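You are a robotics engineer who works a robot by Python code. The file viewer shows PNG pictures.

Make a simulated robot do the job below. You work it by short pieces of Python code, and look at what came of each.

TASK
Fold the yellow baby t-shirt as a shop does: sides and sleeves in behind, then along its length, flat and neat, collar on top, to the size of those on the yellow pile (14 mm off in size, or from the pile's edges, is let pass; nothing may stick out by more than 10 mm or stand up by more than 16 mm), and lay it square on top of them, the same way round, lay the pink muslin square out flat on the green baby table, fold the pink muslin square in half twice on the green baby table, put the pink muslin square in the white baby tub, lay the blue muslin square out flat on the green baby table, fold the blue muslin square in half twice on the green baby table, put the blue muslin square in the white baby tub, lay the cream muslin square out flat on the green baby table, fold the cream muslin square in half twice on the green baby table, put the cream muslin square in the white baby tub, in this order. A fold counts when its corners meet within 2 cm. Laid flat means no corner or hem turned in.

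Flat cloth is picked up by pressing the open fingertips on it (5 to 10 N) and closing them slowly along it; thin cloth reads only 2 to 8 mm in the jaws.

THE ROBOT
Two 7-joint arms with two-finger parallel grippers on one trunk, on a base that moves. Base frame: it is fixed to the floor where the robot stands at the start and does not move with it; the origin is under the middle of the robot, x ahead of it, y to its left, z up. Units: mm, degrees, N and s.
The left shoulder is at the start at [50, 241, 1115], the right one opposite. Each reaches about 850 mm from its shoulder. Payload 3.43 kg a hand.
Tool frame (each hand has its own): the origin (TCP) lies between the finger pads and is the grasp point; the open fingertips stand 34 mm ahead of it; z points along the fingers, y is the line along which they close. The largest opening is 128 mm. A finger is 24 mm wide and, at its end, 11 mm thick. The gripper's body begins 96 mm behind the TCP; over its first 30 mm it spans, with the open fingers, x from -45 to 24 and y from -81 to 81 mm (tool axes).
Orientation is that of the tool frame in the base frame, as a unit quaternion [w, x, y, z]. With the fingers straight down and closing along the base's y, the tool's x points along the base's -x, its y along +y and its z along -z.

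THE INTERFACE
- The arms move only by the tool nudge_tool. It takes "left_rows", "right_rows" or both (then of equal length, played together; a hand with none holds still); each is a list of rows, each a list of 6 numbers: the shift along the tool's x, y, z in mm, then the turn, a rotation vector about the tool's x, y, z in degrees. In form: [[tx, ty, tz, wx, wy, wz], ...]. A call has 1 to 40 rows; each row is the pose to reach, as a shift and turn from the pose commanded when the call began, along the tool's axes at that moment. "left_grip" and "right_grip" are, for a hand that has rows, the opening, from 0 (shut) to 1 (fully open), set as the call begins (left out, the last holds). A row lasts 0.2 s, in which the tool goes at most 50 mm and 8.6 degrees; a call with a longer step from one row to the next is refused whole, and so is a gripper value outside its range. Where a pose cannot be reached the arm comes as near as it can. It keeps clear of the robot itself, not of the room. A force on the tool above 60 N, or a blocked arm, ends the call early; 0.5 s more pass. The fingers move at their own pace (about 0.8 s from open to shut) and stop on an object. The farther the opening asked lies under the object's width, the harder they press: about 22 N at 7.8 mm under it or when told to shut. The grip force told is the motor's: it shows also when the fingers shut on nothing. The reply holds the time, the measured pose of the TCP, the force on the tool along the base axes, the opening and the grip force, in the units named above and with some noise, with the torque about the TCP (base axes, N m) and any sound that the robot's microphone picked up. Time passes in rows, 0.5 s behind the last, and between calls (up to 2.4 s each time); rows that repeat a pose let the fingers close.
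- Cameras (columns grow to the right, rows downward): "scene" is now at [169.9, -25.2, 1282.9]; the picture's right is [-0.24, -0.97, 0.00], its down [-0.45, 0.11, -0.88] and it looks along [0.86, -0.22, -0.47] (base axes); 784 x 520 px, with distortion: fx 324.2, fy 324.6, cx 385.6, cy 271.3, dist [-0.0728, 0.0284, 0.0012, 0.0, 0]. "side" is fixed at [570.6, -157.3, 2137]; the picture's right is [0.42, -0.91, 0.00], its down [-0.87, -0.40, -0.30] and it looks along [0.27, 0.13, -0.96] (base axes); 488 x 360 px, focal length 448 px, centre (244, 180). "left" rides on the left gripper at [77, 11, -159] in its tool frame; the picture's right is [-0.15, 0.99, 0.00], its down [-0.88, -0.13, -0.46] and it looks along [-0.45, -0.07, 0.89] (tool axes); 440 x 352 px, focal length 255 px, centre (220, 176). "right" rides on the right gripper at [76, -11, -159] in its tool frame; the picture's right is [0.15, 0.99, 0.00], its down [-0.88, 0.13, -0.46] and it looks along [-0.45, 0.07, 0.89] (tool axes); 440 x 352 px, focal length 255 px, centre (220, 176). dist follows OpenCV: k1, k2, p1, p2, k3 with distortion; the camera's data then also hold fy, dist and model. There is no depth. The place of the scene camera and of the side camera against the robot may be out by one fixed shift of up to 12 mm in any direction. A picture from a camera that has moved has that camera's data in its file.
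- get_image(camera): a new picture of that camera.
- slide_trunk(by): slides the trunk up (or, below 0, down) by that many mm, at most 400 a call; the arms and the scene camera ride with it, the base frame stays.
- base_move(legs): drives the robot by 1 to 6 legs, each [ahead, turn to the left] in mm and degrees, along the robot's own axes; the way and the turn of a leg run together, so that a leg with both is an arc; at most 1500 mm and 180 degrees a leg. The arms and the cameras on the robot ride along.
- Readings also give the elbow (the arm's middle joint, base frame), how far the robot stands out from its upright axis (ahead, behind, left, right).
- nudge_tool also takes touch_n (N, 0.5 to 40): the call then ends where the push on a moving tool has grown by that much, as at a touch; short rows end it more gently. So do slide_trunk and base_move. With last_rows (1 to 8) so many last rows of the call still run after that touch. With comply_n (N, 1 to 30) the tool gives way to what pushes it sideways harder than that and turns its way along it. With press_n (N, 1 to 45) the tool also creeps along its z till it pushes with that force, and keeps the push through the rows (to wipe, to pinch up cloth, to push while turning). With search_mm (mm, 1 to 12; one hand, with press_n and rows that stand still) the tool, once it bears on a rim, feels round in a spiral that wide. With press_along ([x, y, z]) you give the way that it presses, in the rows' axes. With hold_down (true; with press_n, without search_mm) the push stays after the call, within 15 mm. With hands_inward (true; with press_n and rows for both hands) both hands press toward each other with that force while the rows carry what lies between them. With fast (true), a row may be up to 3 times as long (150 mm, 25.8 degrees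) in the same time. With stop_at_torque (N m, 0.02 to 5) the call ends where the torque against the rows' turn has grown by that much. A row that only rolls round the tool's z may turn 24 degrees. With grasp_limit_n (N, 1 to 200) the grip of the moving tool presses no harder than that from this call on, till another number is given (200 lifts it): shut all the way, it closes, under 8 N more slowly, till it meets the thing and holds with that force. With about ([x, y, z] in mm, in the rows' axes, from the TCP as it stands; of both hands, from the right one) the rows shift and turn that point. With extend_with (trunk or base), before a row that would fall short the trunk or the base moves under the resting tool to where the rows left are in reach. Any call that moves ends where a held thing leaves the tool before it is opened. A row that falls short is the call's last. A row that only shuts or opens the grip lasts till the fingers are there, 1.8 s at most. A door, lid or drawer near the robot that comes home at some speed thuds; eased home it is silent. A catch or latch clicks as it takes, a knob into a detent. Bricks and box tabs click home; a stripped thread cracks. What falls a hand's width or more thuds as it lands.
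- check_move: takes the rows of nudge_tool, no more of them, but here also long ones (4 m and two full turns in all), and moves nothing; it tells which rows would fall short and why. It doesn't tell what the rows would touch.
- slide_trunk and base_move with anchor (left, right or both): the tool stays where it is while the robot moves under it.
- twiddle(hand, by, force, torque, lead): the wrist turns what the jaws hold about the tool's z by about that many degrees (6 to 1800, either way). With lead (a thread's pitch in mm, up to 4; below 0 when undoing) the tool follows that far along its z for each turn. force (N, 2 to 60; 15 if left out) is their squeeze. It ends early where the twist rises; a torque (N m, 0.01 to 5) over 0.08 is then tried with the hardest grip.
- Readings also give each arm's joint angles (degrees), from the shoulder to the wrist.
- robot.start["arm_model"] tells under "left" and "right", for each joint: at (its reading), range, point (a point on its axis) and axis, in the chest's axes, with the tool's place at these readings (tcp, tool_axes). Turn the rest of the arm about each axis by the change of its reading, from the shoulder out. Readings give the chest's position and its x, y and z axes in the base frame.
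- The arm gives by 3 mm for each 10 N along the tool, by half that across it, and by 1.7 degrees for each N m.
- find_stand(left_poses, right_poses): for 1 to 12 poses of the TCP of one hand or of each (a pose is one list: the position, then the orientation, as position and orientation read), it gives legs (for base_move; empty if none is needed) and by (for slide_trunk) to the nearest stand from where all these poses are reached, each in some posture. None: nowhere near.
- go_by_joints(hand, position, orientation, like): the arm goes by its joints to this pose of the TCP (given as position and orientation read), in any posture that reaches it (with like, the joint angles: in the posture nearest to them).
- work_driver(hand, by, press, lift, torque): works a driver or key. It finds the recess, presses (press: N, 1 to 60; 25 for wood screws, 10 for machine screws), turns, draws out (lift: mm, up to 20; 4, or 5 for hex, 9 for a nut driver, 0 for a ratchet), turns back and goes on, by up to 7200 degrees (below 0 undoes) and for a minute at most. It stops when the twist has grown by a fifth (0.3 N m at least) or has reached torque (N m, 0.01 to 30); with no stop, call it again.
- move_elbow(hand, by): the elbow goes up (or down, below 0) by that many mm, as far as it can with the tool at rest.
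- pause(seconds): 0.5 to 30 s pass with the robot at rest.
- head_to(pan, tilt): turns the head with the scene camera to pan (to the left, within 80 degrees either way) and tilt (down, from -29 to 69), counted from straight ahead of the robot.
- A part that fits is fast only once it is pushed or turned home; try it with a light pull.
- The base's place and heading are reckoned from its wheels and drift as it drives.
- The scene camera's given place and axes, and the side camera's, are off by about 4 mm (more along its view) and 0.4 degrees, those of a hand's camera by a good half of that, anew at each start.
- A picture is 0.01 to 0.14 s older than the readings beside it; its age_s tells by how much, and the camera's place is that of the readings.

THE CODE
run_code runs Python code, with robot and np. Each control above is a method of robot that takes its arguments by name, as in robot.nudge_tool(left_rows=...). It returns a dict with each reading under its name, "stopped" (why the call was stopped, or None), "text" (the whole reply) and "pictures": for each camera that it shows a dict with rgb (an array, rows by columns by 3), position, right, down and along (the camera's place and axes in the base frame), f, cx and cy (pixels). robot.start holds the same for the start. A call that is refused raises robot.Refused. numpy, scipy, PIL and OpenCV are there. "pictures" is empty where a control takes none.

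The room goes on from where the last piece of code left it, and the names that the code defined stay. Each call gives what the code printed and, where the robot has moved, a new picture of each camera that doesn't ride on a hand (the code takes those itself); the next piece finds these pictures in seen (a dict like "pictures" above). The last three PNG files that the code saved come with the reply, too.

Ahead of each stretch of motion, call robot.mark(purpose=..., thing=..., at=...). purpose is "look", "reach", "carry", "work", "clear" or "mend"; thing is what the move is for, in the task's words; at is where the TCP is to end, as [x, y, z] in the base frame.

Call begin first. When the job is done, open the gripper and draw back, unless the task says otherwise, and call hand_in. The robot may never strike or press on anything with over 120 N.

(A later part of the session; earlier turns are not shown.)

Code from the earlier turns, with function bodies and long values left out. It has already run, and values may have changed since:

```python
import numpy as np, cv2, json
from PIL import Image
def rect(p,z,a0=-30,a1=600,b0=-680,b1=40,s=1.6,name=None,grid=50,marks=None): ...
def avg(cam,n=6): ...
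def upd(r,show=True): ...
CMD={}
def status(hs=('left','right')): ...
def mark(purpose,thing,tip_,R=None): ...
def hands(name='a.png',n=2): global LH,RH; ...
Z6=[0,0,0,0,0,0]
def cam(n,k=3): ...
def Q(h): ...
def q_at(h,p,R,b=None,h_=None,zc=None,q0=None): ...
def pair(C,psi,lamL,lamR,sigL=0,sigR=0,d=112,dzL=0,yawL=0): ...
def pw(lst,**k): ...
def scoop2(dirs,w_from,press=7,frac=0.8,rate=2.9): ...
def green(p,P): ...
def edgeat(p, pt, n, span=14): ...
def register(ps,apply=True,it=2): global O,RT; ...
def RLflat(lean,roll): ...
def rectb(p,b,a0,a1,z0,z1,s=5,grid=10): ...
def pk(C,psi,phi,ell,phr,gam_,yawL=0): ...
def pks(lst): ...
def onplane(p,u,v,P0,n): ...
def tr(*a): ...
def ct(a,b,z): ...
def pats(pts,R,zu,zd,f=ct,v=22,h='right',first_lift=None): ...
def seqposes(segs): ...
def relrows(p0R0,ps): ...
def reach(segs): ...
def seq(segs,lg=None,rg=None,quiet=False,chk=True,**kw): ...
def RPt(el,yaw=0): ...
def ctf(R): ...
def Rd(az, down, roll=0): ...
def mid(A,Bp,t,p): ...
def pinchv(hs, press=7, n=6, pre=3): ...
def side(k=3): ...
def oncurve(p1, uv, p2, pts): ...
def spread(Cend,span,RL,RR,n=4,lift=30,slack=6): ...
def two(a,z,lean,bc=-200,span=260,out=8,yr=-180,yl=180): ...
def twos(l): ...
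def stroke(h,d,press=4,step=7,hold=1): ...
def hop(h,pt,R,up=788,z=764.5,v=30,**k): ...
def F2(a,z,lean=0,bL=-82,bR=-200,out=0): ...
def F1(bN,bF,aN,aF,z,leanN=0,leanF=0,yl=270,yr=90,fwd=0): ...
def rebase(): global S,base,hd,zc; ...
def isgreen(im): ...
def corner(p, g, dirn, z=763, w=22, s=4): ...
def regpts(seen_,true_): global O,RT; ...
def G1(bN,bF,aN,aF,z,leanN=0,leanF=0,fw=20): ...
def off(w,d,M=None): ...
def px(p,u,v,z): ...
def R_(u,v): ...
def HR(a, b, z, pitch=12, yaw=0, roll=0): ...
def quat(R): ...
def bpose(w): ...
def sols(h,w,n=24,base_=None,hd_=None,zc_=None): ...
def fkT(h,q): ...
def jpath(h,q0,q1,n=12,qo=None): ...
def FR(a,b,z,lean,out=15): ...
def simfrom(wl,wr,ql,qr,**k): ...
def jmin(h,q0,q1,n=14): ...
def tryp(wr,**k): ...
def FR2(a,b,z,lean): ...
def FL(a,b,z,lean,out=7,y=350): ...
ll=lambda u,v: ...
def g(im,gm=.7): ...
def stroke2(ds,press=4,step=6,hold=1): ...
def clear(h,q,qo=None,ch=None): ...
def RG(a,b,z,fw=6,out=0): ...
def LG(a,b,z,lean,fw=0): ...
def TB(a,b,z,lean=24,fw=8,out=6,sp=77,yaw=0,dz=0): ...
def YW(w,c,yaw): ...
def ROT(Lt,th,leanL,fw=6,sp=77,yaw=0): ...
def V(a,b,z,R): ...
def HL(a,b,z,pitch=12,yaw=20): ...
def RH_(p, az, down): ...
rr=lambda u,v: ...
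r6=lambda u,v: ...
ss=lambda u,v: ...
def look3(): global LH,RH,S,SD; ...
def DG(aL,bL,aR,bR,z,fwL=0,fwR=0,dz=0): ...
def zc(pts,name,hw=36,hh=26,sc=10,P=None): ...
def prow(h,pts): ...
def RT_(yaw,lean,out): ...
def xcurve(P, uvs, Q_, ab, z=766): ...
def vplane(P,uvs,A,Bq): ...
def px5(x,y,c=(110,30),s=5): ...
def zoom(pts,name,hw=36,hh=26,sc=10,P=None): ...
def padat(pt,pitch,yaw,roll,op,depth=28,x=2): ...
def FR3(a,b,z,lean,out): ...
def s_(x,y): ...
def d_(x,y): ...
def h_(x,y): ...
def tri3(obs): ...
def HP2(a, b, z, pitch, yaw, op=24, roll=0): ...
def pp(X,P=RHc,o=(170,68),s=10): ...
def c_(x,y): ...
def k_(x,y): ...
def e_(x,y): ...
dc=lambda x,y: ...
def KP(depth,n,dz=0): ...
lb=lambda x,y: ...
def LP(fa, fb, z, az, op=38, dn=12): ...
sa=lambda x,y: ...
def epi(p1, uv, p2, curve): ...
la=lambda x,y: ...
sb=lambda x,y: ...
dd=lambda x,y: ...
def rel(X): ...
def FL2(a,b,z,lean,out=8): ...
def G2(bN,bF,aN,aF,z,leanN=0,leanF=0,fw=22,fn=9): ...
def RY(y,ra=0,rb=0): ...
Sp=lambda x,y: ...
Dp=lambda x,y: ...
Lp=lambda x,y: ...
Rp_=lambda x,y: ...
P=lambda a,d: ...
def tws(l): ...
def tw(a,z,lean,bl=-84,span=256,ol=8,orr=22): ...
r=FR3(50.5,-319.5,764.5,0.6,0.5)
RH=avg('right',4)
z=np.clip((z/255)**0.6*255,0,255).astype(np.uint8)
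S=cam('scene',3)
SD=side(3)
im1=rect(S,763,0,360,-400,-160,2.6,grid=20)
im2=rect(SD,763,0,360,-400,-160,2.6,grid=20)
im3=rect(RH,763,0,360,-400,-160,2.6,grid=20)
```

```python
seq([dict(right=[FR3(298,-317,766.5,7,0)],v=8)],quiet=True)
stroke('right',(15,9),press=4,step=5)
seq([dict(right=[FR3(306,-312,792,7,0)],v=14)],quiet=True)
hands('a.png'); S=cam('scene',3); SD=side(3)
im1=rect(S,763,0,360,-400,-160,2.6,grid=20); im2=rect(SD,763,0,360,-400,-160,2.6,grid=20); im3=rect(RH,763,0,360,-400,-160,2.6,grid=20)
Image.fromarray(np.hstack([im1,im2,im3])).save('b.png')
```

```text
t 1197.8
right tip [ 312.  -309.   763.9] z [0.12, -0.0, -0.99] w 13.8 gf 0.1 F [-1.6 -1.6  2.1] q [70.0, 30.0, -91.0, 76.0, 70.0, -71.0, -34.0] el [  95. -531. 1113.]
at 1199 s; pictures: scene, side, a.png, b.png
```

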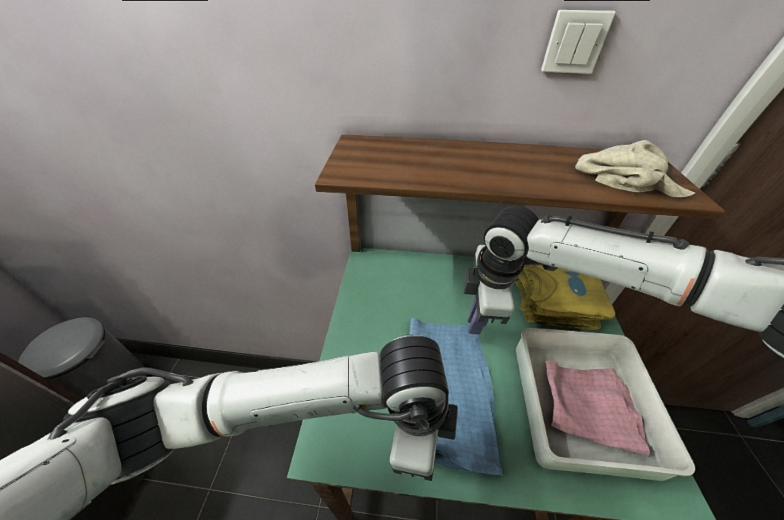

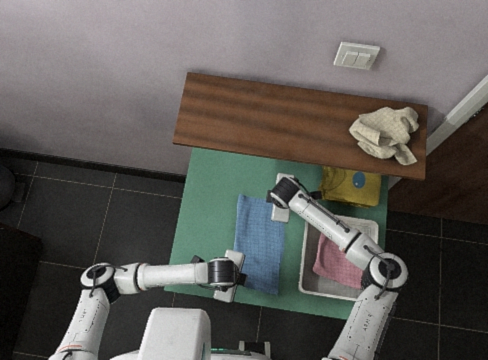

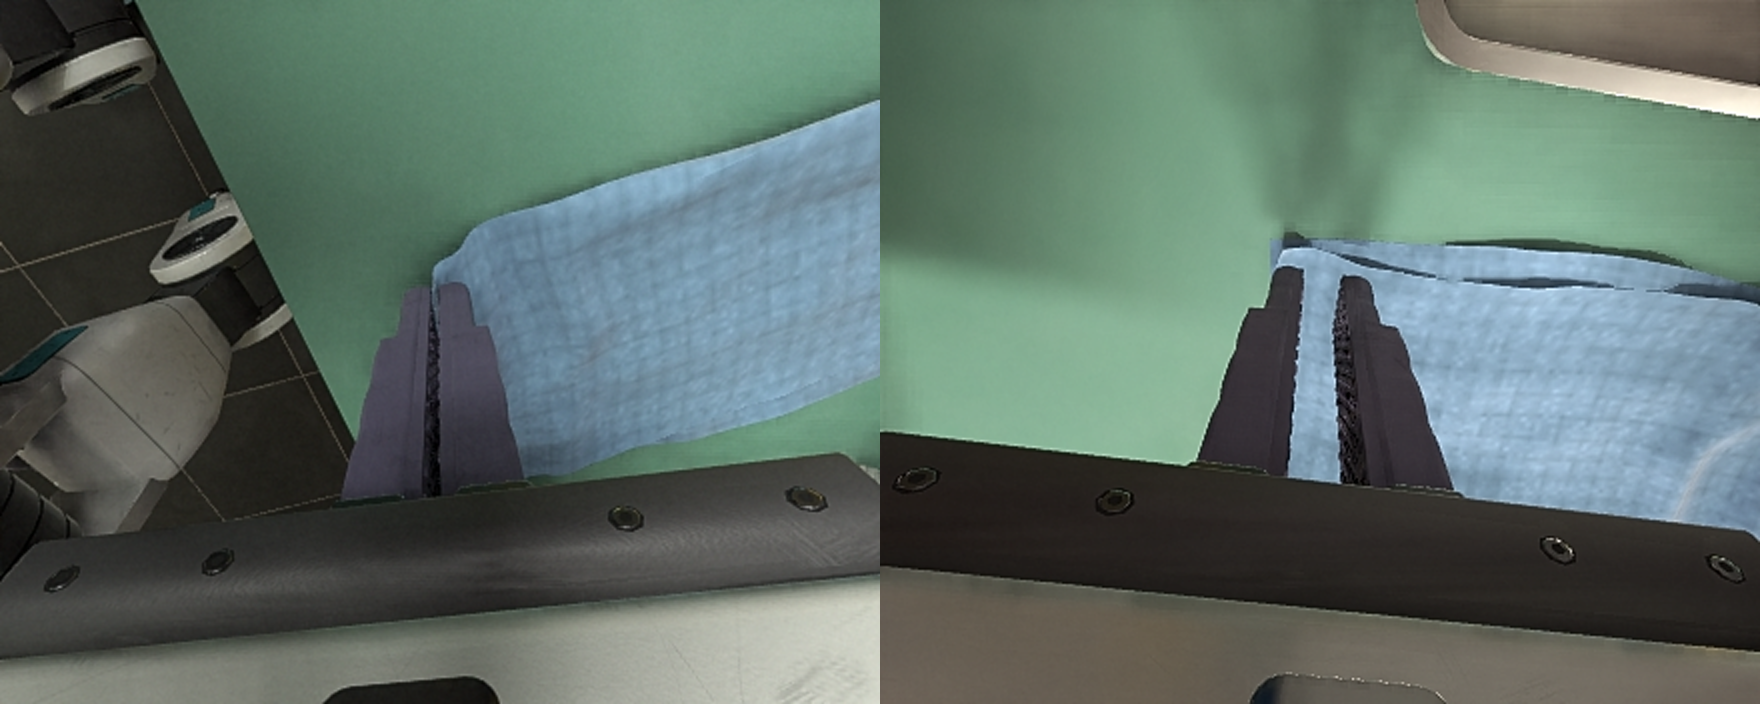

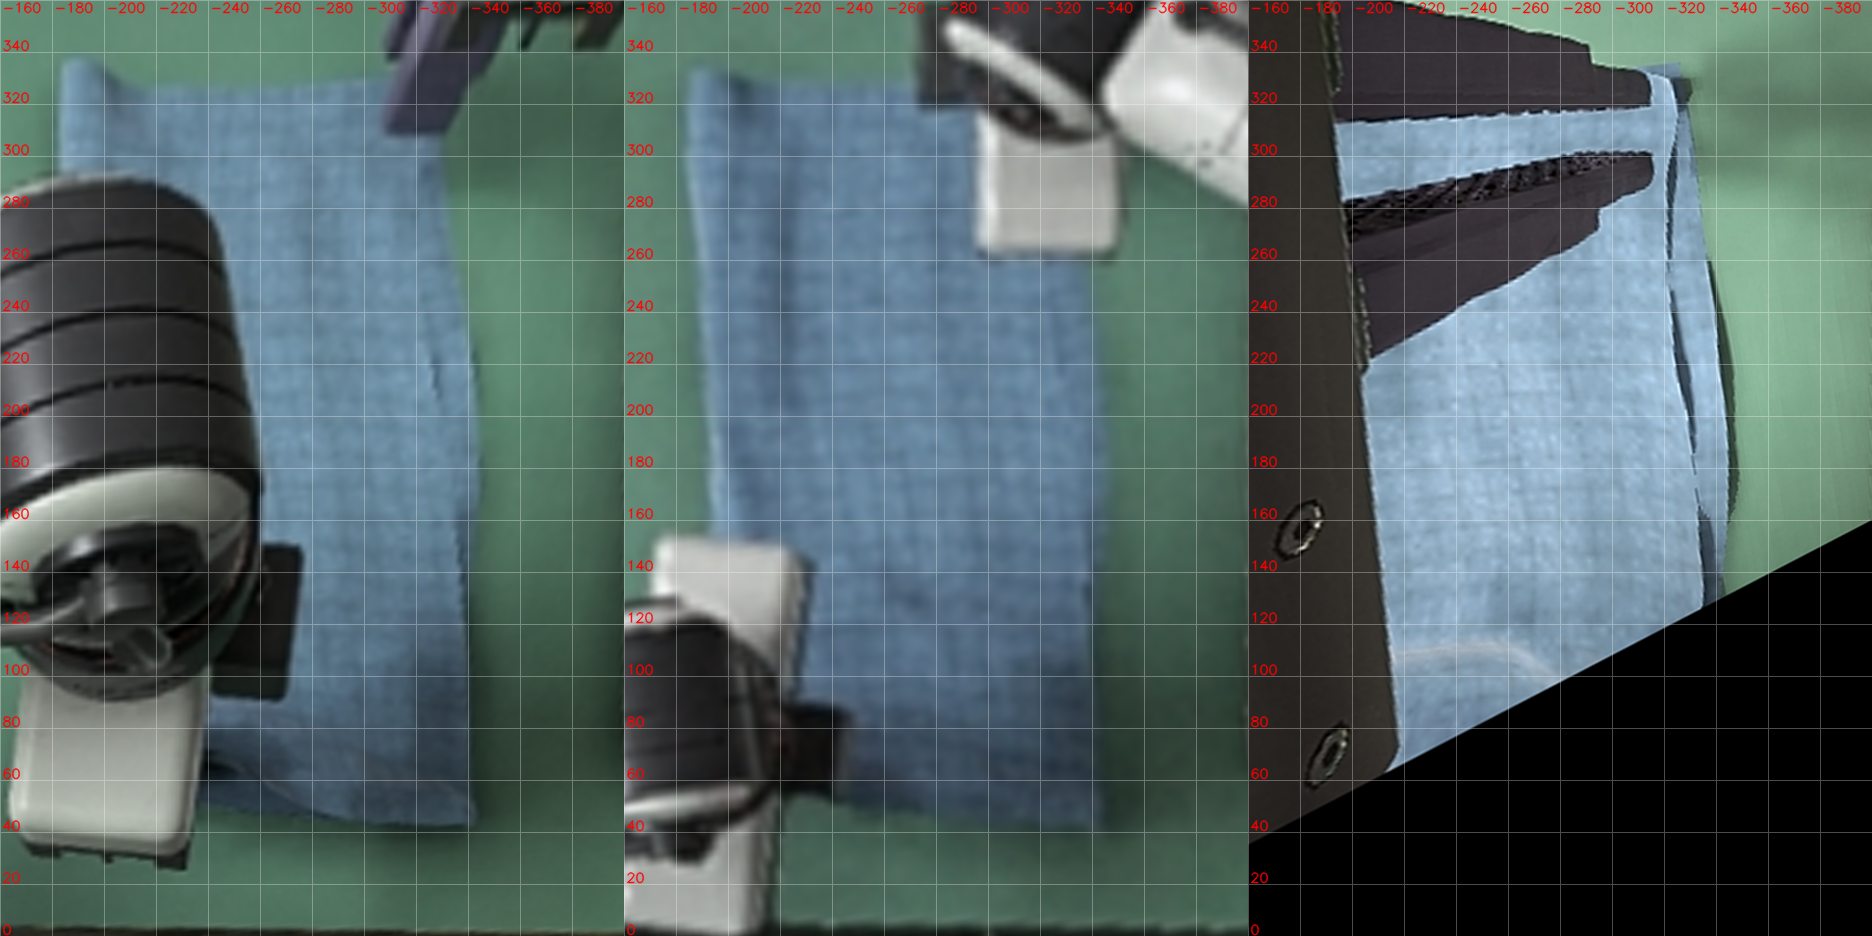

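```python
r=FR3(47,-326,790,-1.5,0.5)
mark('reach','blue muslin square',(50,-326,763),r[1])
seq([dict(right=[FR3(200,-320,815,3,1),FR3(70,-326,812,-1,0.5),r],v=28)],rg=44)
hands('a.png'); S=cam('scene',3); SD=side(3)
im1=rect(S,765,0,160,-390,-200,4,grid=20); im2=rect(RH,765,0,160,-390,-200,4,grid=20)
Image.fromarray(np.hstack([im1,im2])).save('b.png')
```

```text
t 1201.9 rows 12
right tip [  47.  -326.1  788.8] z [-0.02, 0.01, -1.0] w 43.6 gf 0.1 F [-0.6 -0.   0.2] q [65.0, 50.0, -97.0, 131.0, 62.0, -81.0, -0.0] el [  35. -625. 1113.]
at 1202 s; pictures: scene, side, a.png, b.png
```

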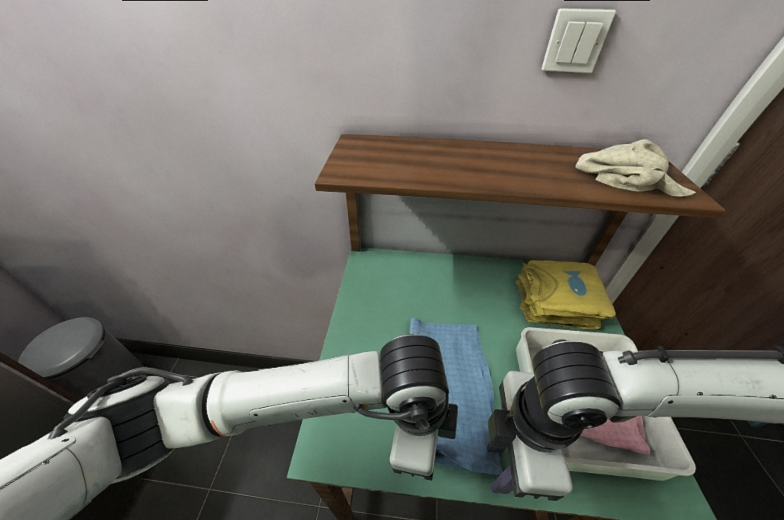

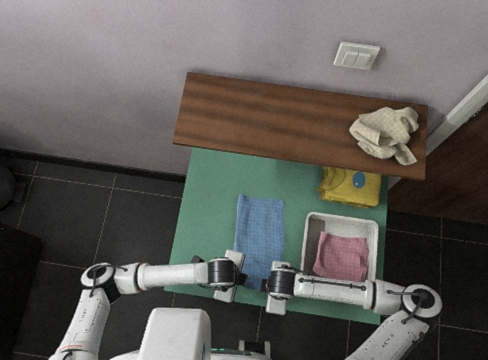

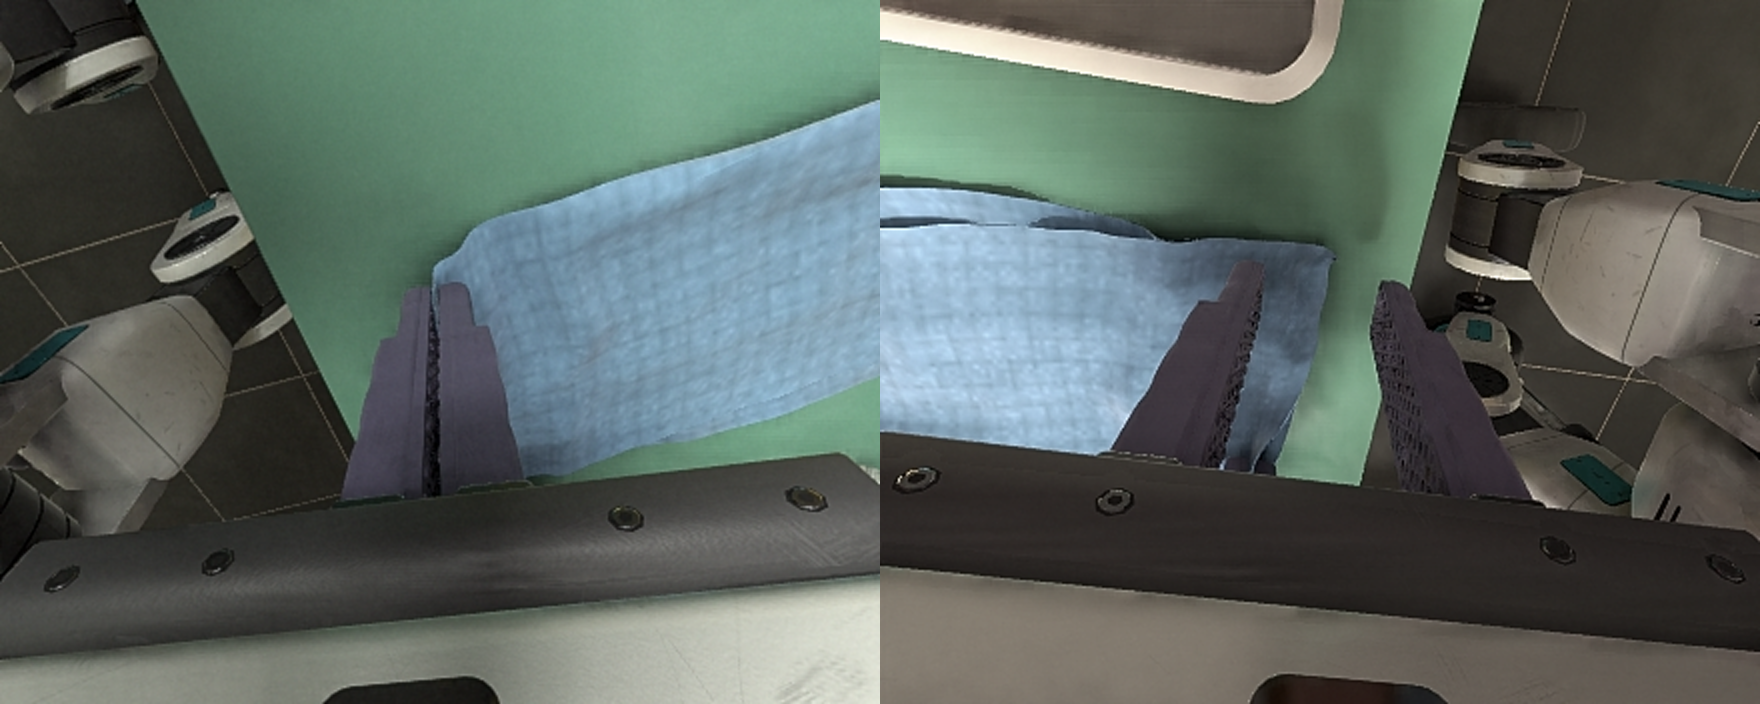

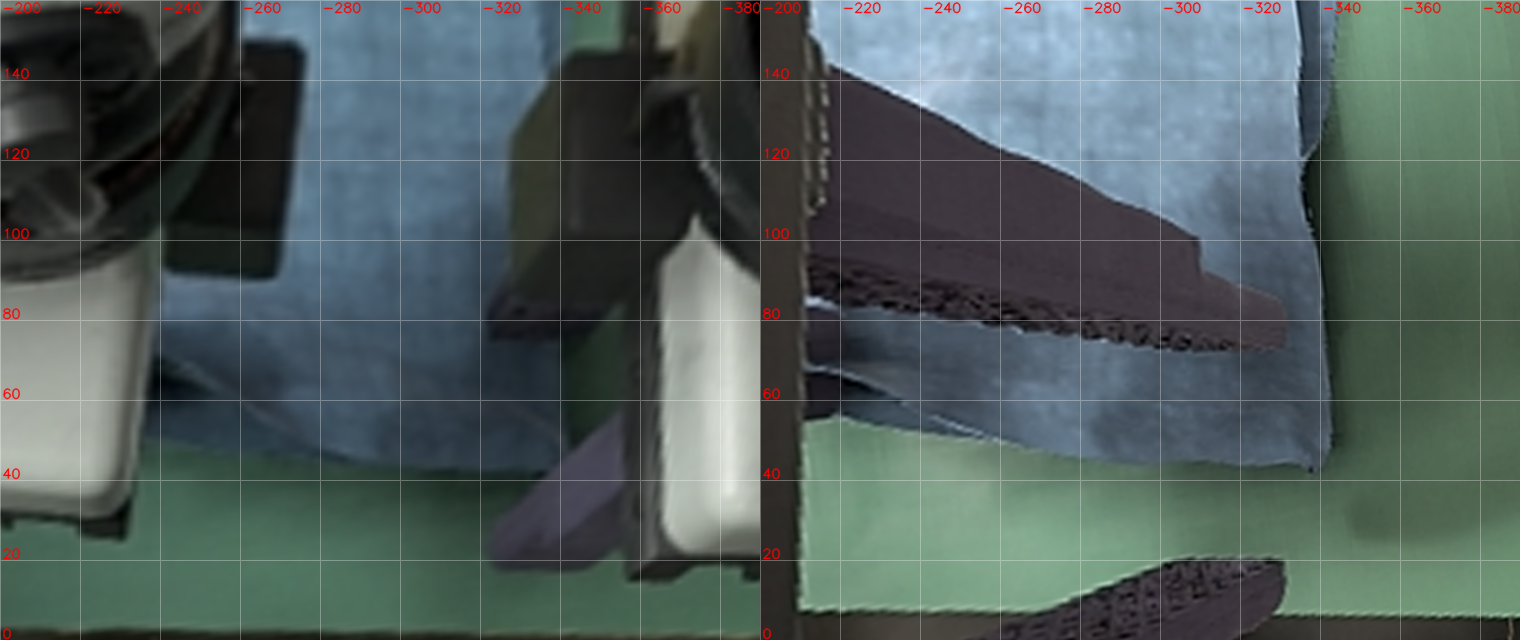

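```python
l=FL(73,-222,797,2,8,353); r=FR3(57,-320,768,-1.8,0.3)
seq([dict(left=[l],right=[r],v=8)],rg=47)
hands('a.png'); S=cam('scene',3); SD=side(3)
im1=rect(S,765,0,160,-390,-200,4,grid=20); im2=rect(RH,765,0,160,-390,-200,4,grid=20)
Image.fromarray(np.hstack([im1,im2])).save('b.png')
```

```text
t 1203.4 rows 6
left tip [  72.8 -221.2  796.4] z [0.04, -0.14, -0.99] w 2.0 gf 21.4 F [-0.1  0.3  2.5] q [48.0, 7.0, -77.0, 104.0, -131.0, 96.0, 163.0] el [  -2.  103. 1002.]
right tip [  57.6 -319.7  767.4] z [-0.04, 0.01, -1.0] w 46.6 gf 0.0 F [-0.1 -0.5  0.9] q [63.0, 48.0, -97.0, 125.0, 61.0, -79.0, -2.0] el [  40. -614. 1103.]
at 1204 s; pictures: scene, side, a.png, b.png
```

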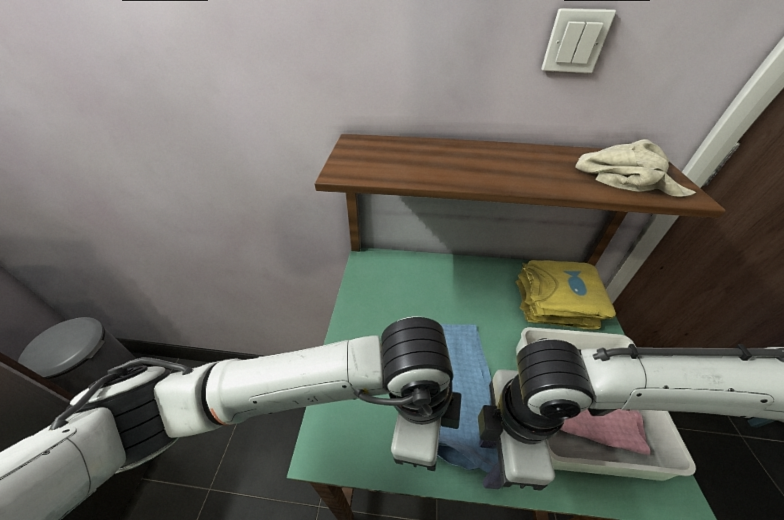

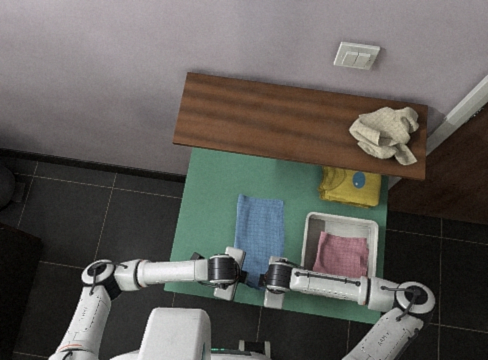

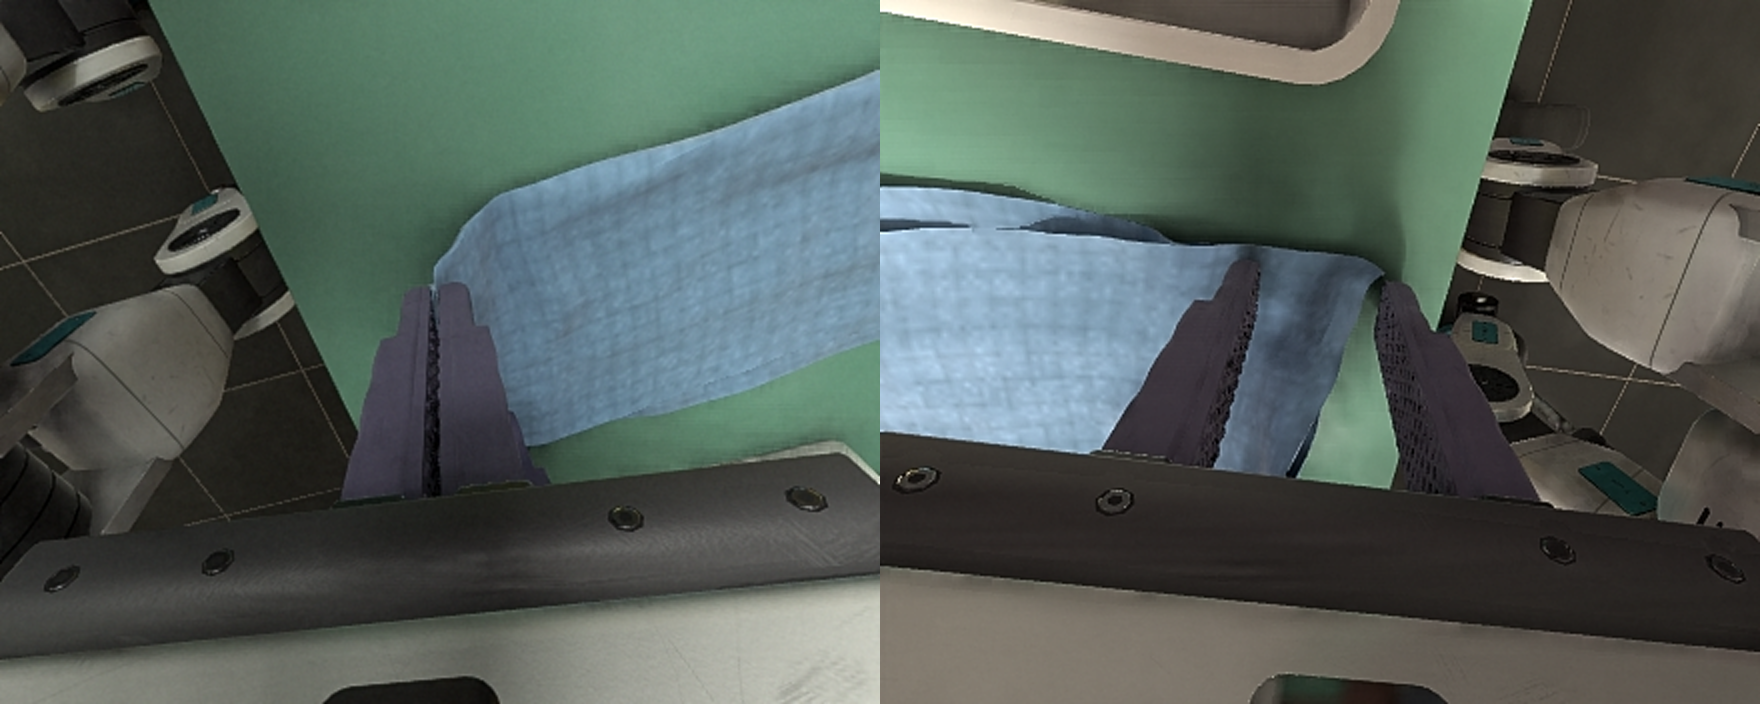

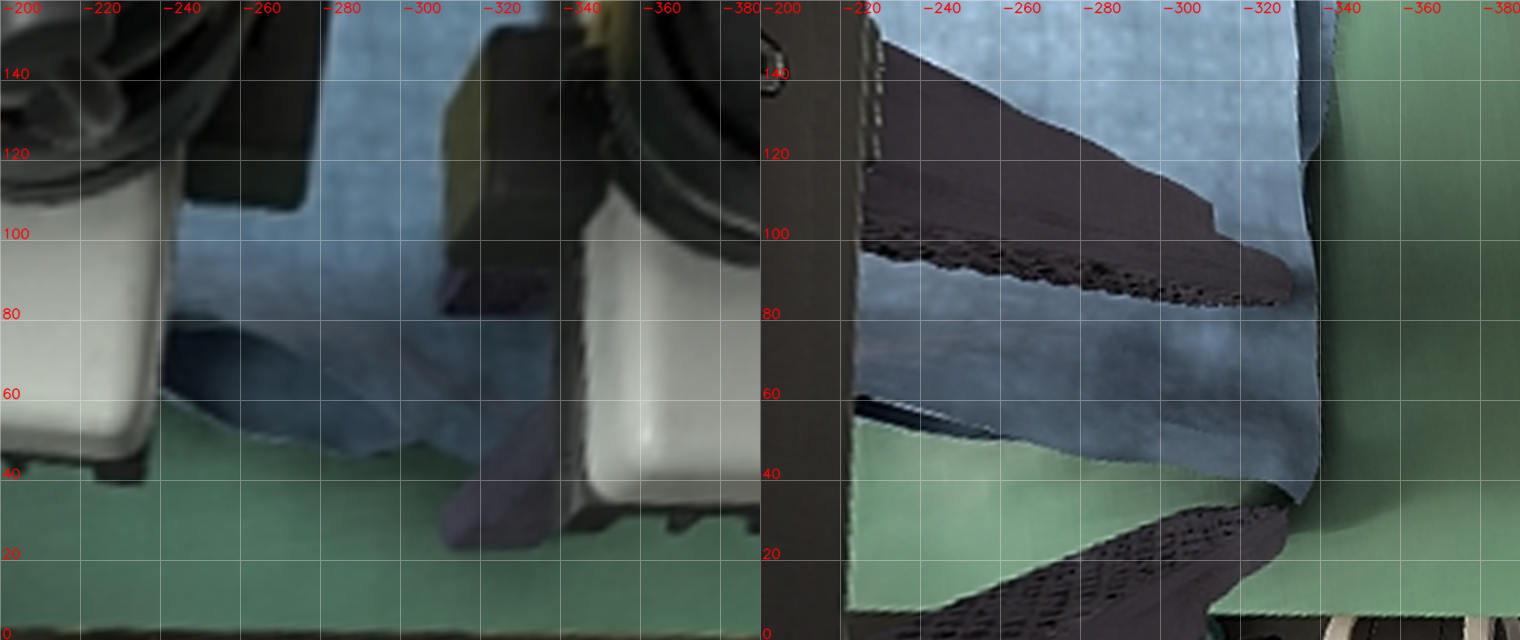

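```python
S=cam('scene',8)
z=S['rgb'][430:500,430:515].astype(float); z=np.clip(((z-15)/130).clip(0,1)**0.8*255,0,255).astype(np.uint8)
Image.fromarray(cv2.resize(z,None,fx=13,fy=13,interpolation=cv2.INTER_CUBIC)).save('a.png')
RH=avg('right',5)
z=RH['rgb'][100:245,150:290].astype(float); z=np.clip((z/200).clip(0,1)**0.7*255,0,255).astype(np.uint8)
Image.fromarray(cv2.resize(z,None,fx=7,fy=7,interpolation=cv2.INTER_CUBIC)).save('b.png')
```

```text
at 1204 s; pictures: a.png, b.png
```

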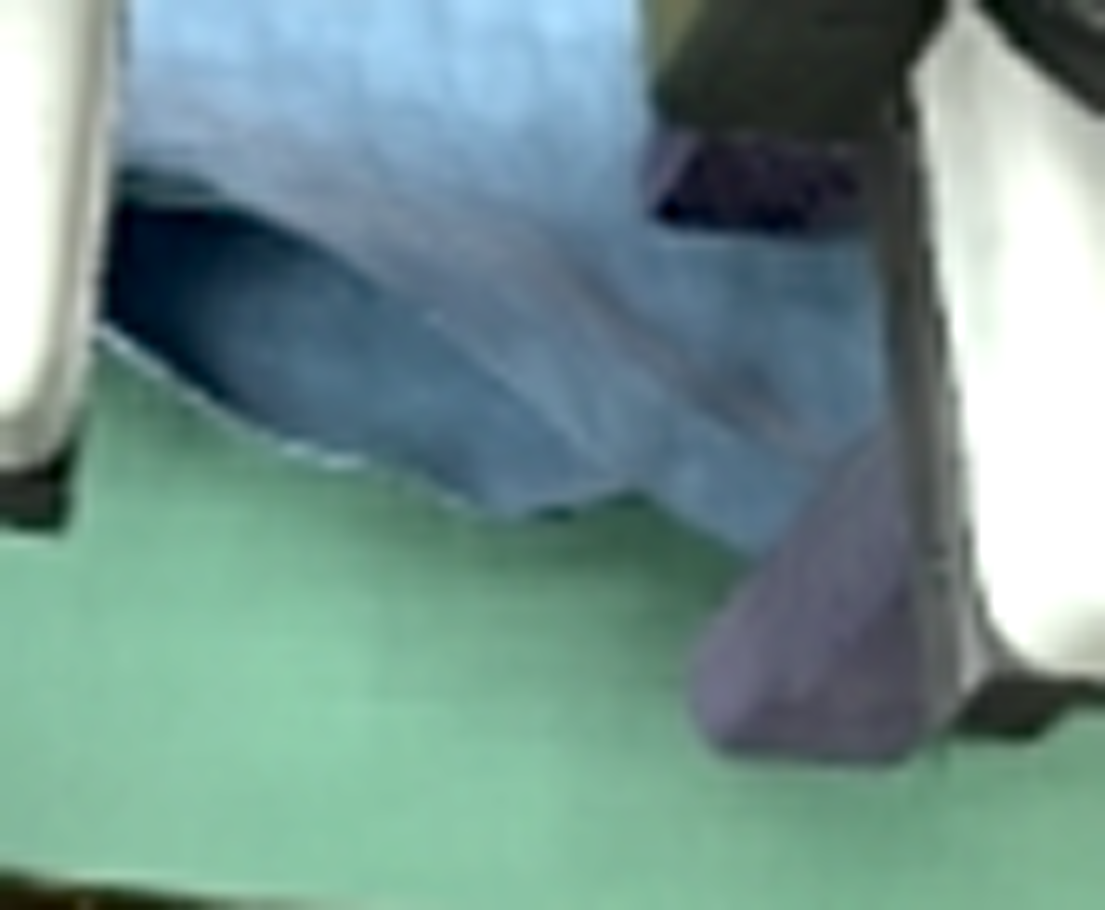

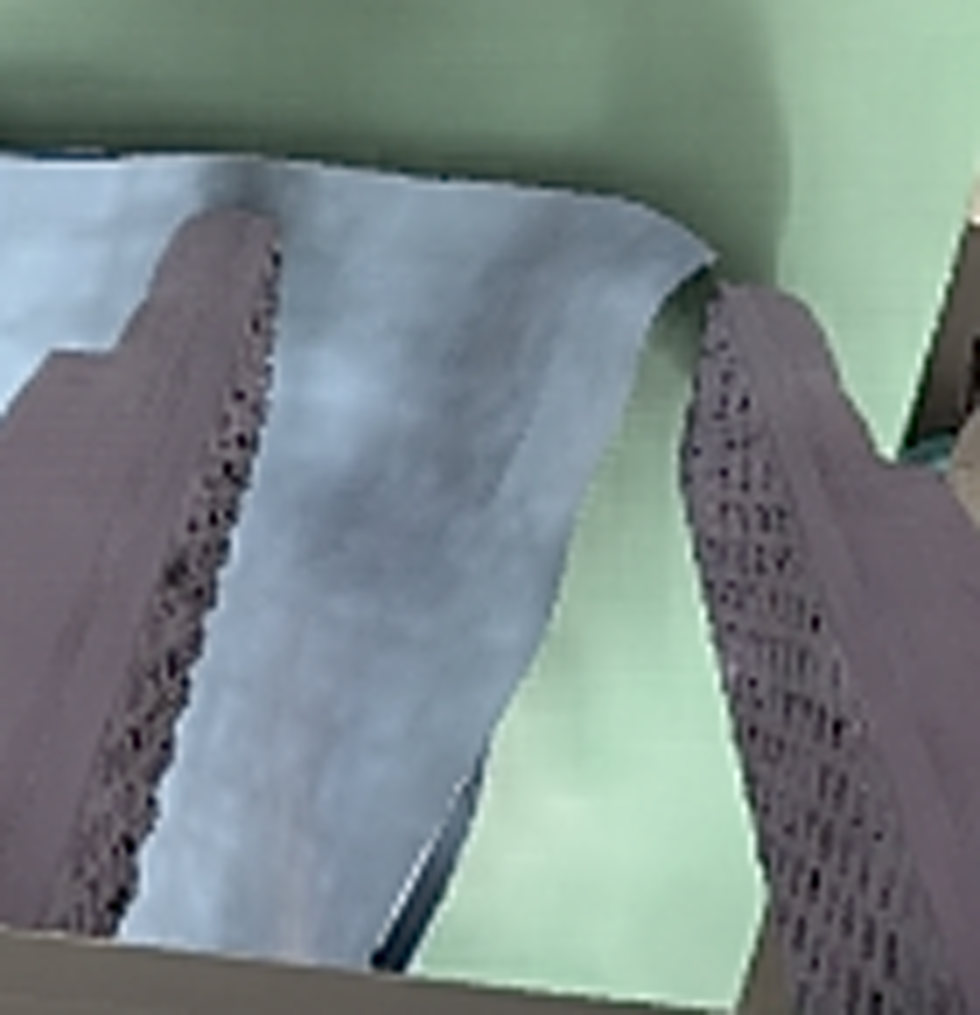

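```python
seq([dict(right=[FR3(56.5,-319,765,-1.8,0.3)],v=4)],quiet=True)
upd(robot.nudge_tool(right_rows=[Z6]*3,press_n=7)); CMD['right']=None; status(['right'])
scoop2({'right':(1,0,0)},47,frac=0.9)
hands('a.png'); S=cam('scene',3)
im1=rect(S,765,0,160,-390,-200,4,grid=20); im2=rect(RH,765,0,160,-390,-200,4,grid=20)
Image.fromarray(np.hstack([im1,im2])).save('b.png')
```

```text
right tip [  57.  -318.4  762.6] z [-0.03, 0.01, -1.0] w 46.2 gf 0.0 F [-1.3 -1.4  8. ] q [63.0, 47.0, -98.0, 125.0, 60.0, -79.0, -2.0] el [  41. -613. 1100.]
took 4.0
right tip [  75.3 -317.5  762.2] z [-0.04, 0.0, -1.0] w 7.6 gf 21.6 F [-5.7 -0.4  8.2] q [64.0, 46.0, -96.0, 121.0, 63.0, -78.0, -6.0] el [  45. -608. 1102.]
at 1209 s; pictures: scene, side, a.png, b.png
```

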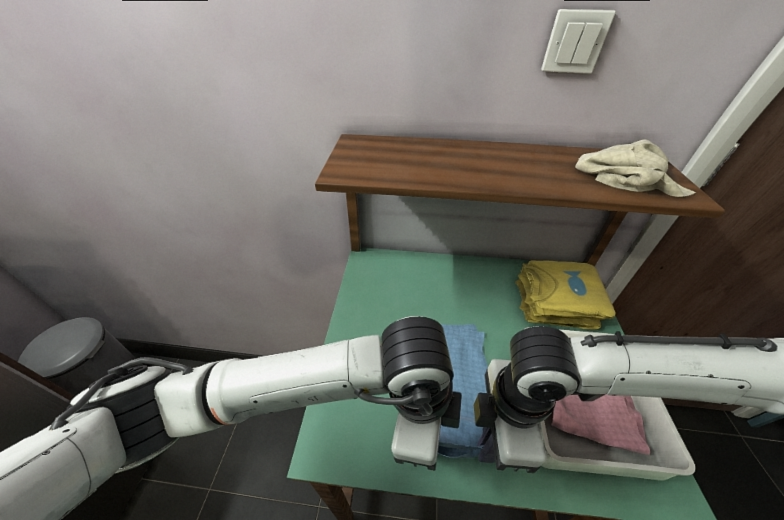

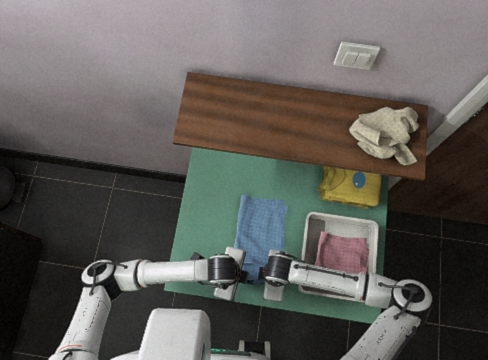

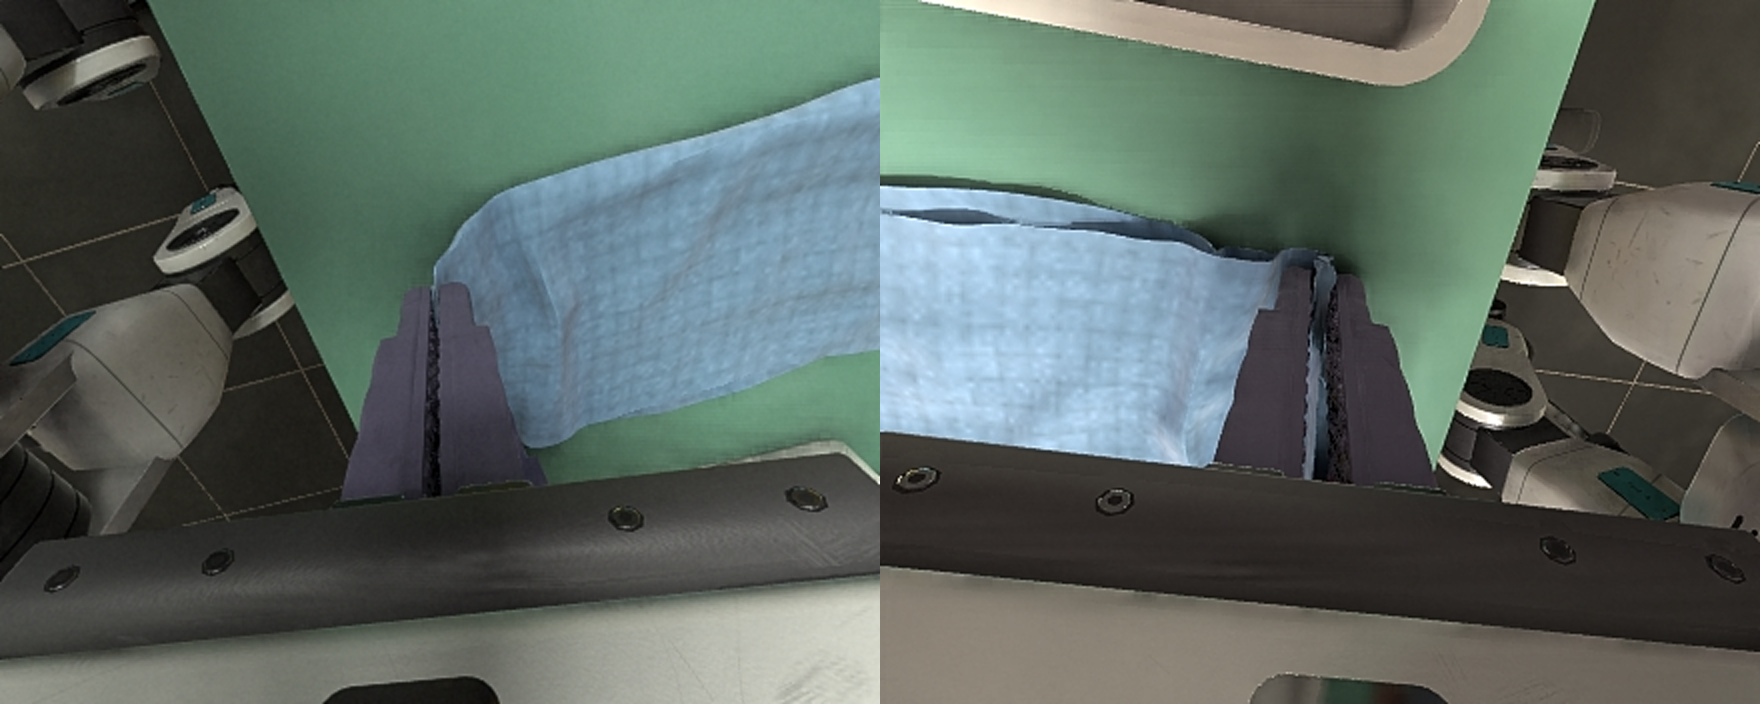

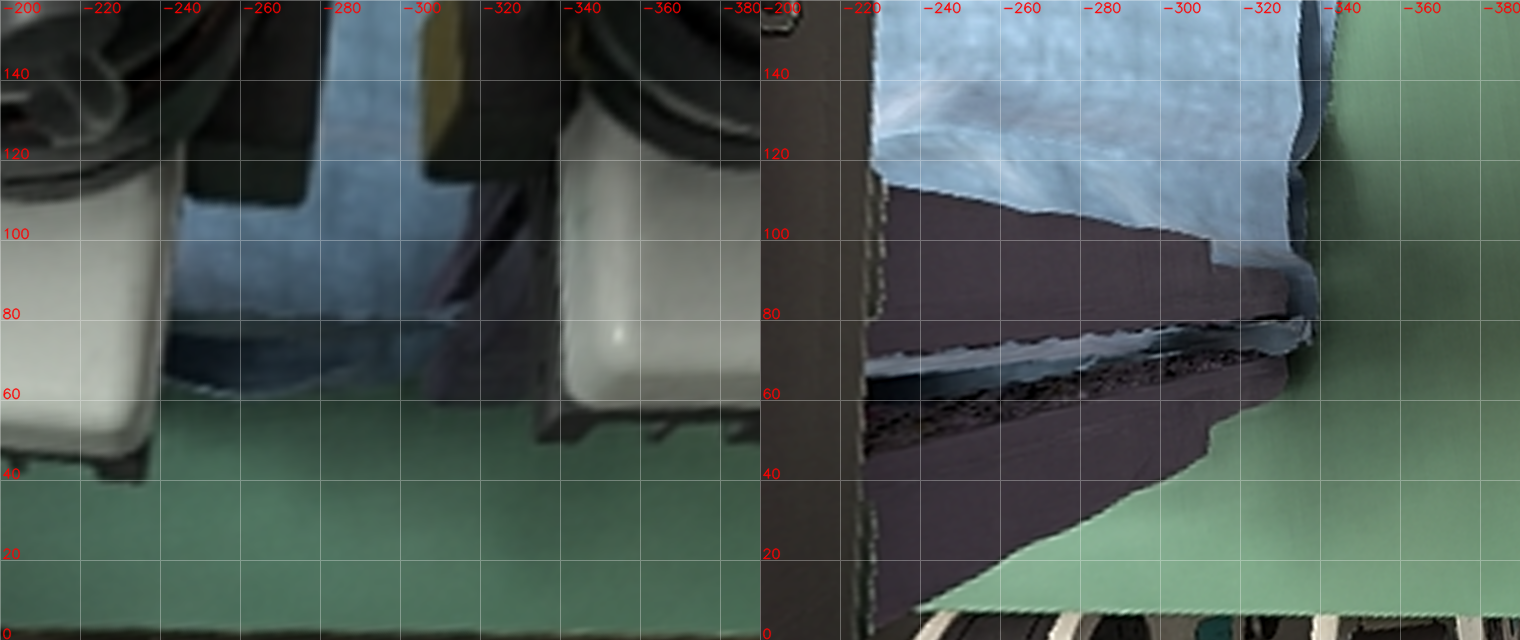

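```python
l=FL(92,-217,808,4,8,353); r=FR3(95,-319,806,3,2)
mark('work','blue muslin square',(285,-309,775))
seq([dict(left=[l],right=[r],v=12,hold=1)])
hands('a.png'); S=cam('scene',4); SD=side(3)
im1=rect(S,763,0,360,-400,-160,2.6,grid=20); im2=rect(SD,763,0,360,-400,-160,2.6,grid=20); im3=rect(RH,763,0,360,-400,-160,2.6,grid=20)
Image.fromarray(np.hstack([im1,im2,im3])).save('b.png')
```

```text
t 1210.7 rows 8
left tip [  92.5 -218.2  809.1] z [0.07, -0.15, -0.99] w 2.0 gf 22.2 F [-1.6 -5.   1.9] q [50.0, 8.0, -75.0, 104.0, -131.0, 96.0, 162.0] el [   4.  107. 1009.]
right tip [  96.7 -318.8  806.1] z [0.05, 0.04, -1.0] w 7.6 gf 21.6 F [-0.6  4.2 -1.3] q [67.0, 50.0, -93.0, 127.0, 63.0, -80.0, -4.0] el [  39. -624. 1122.]
at 1211 s; pictures: scene, side, a.png, b.png
```

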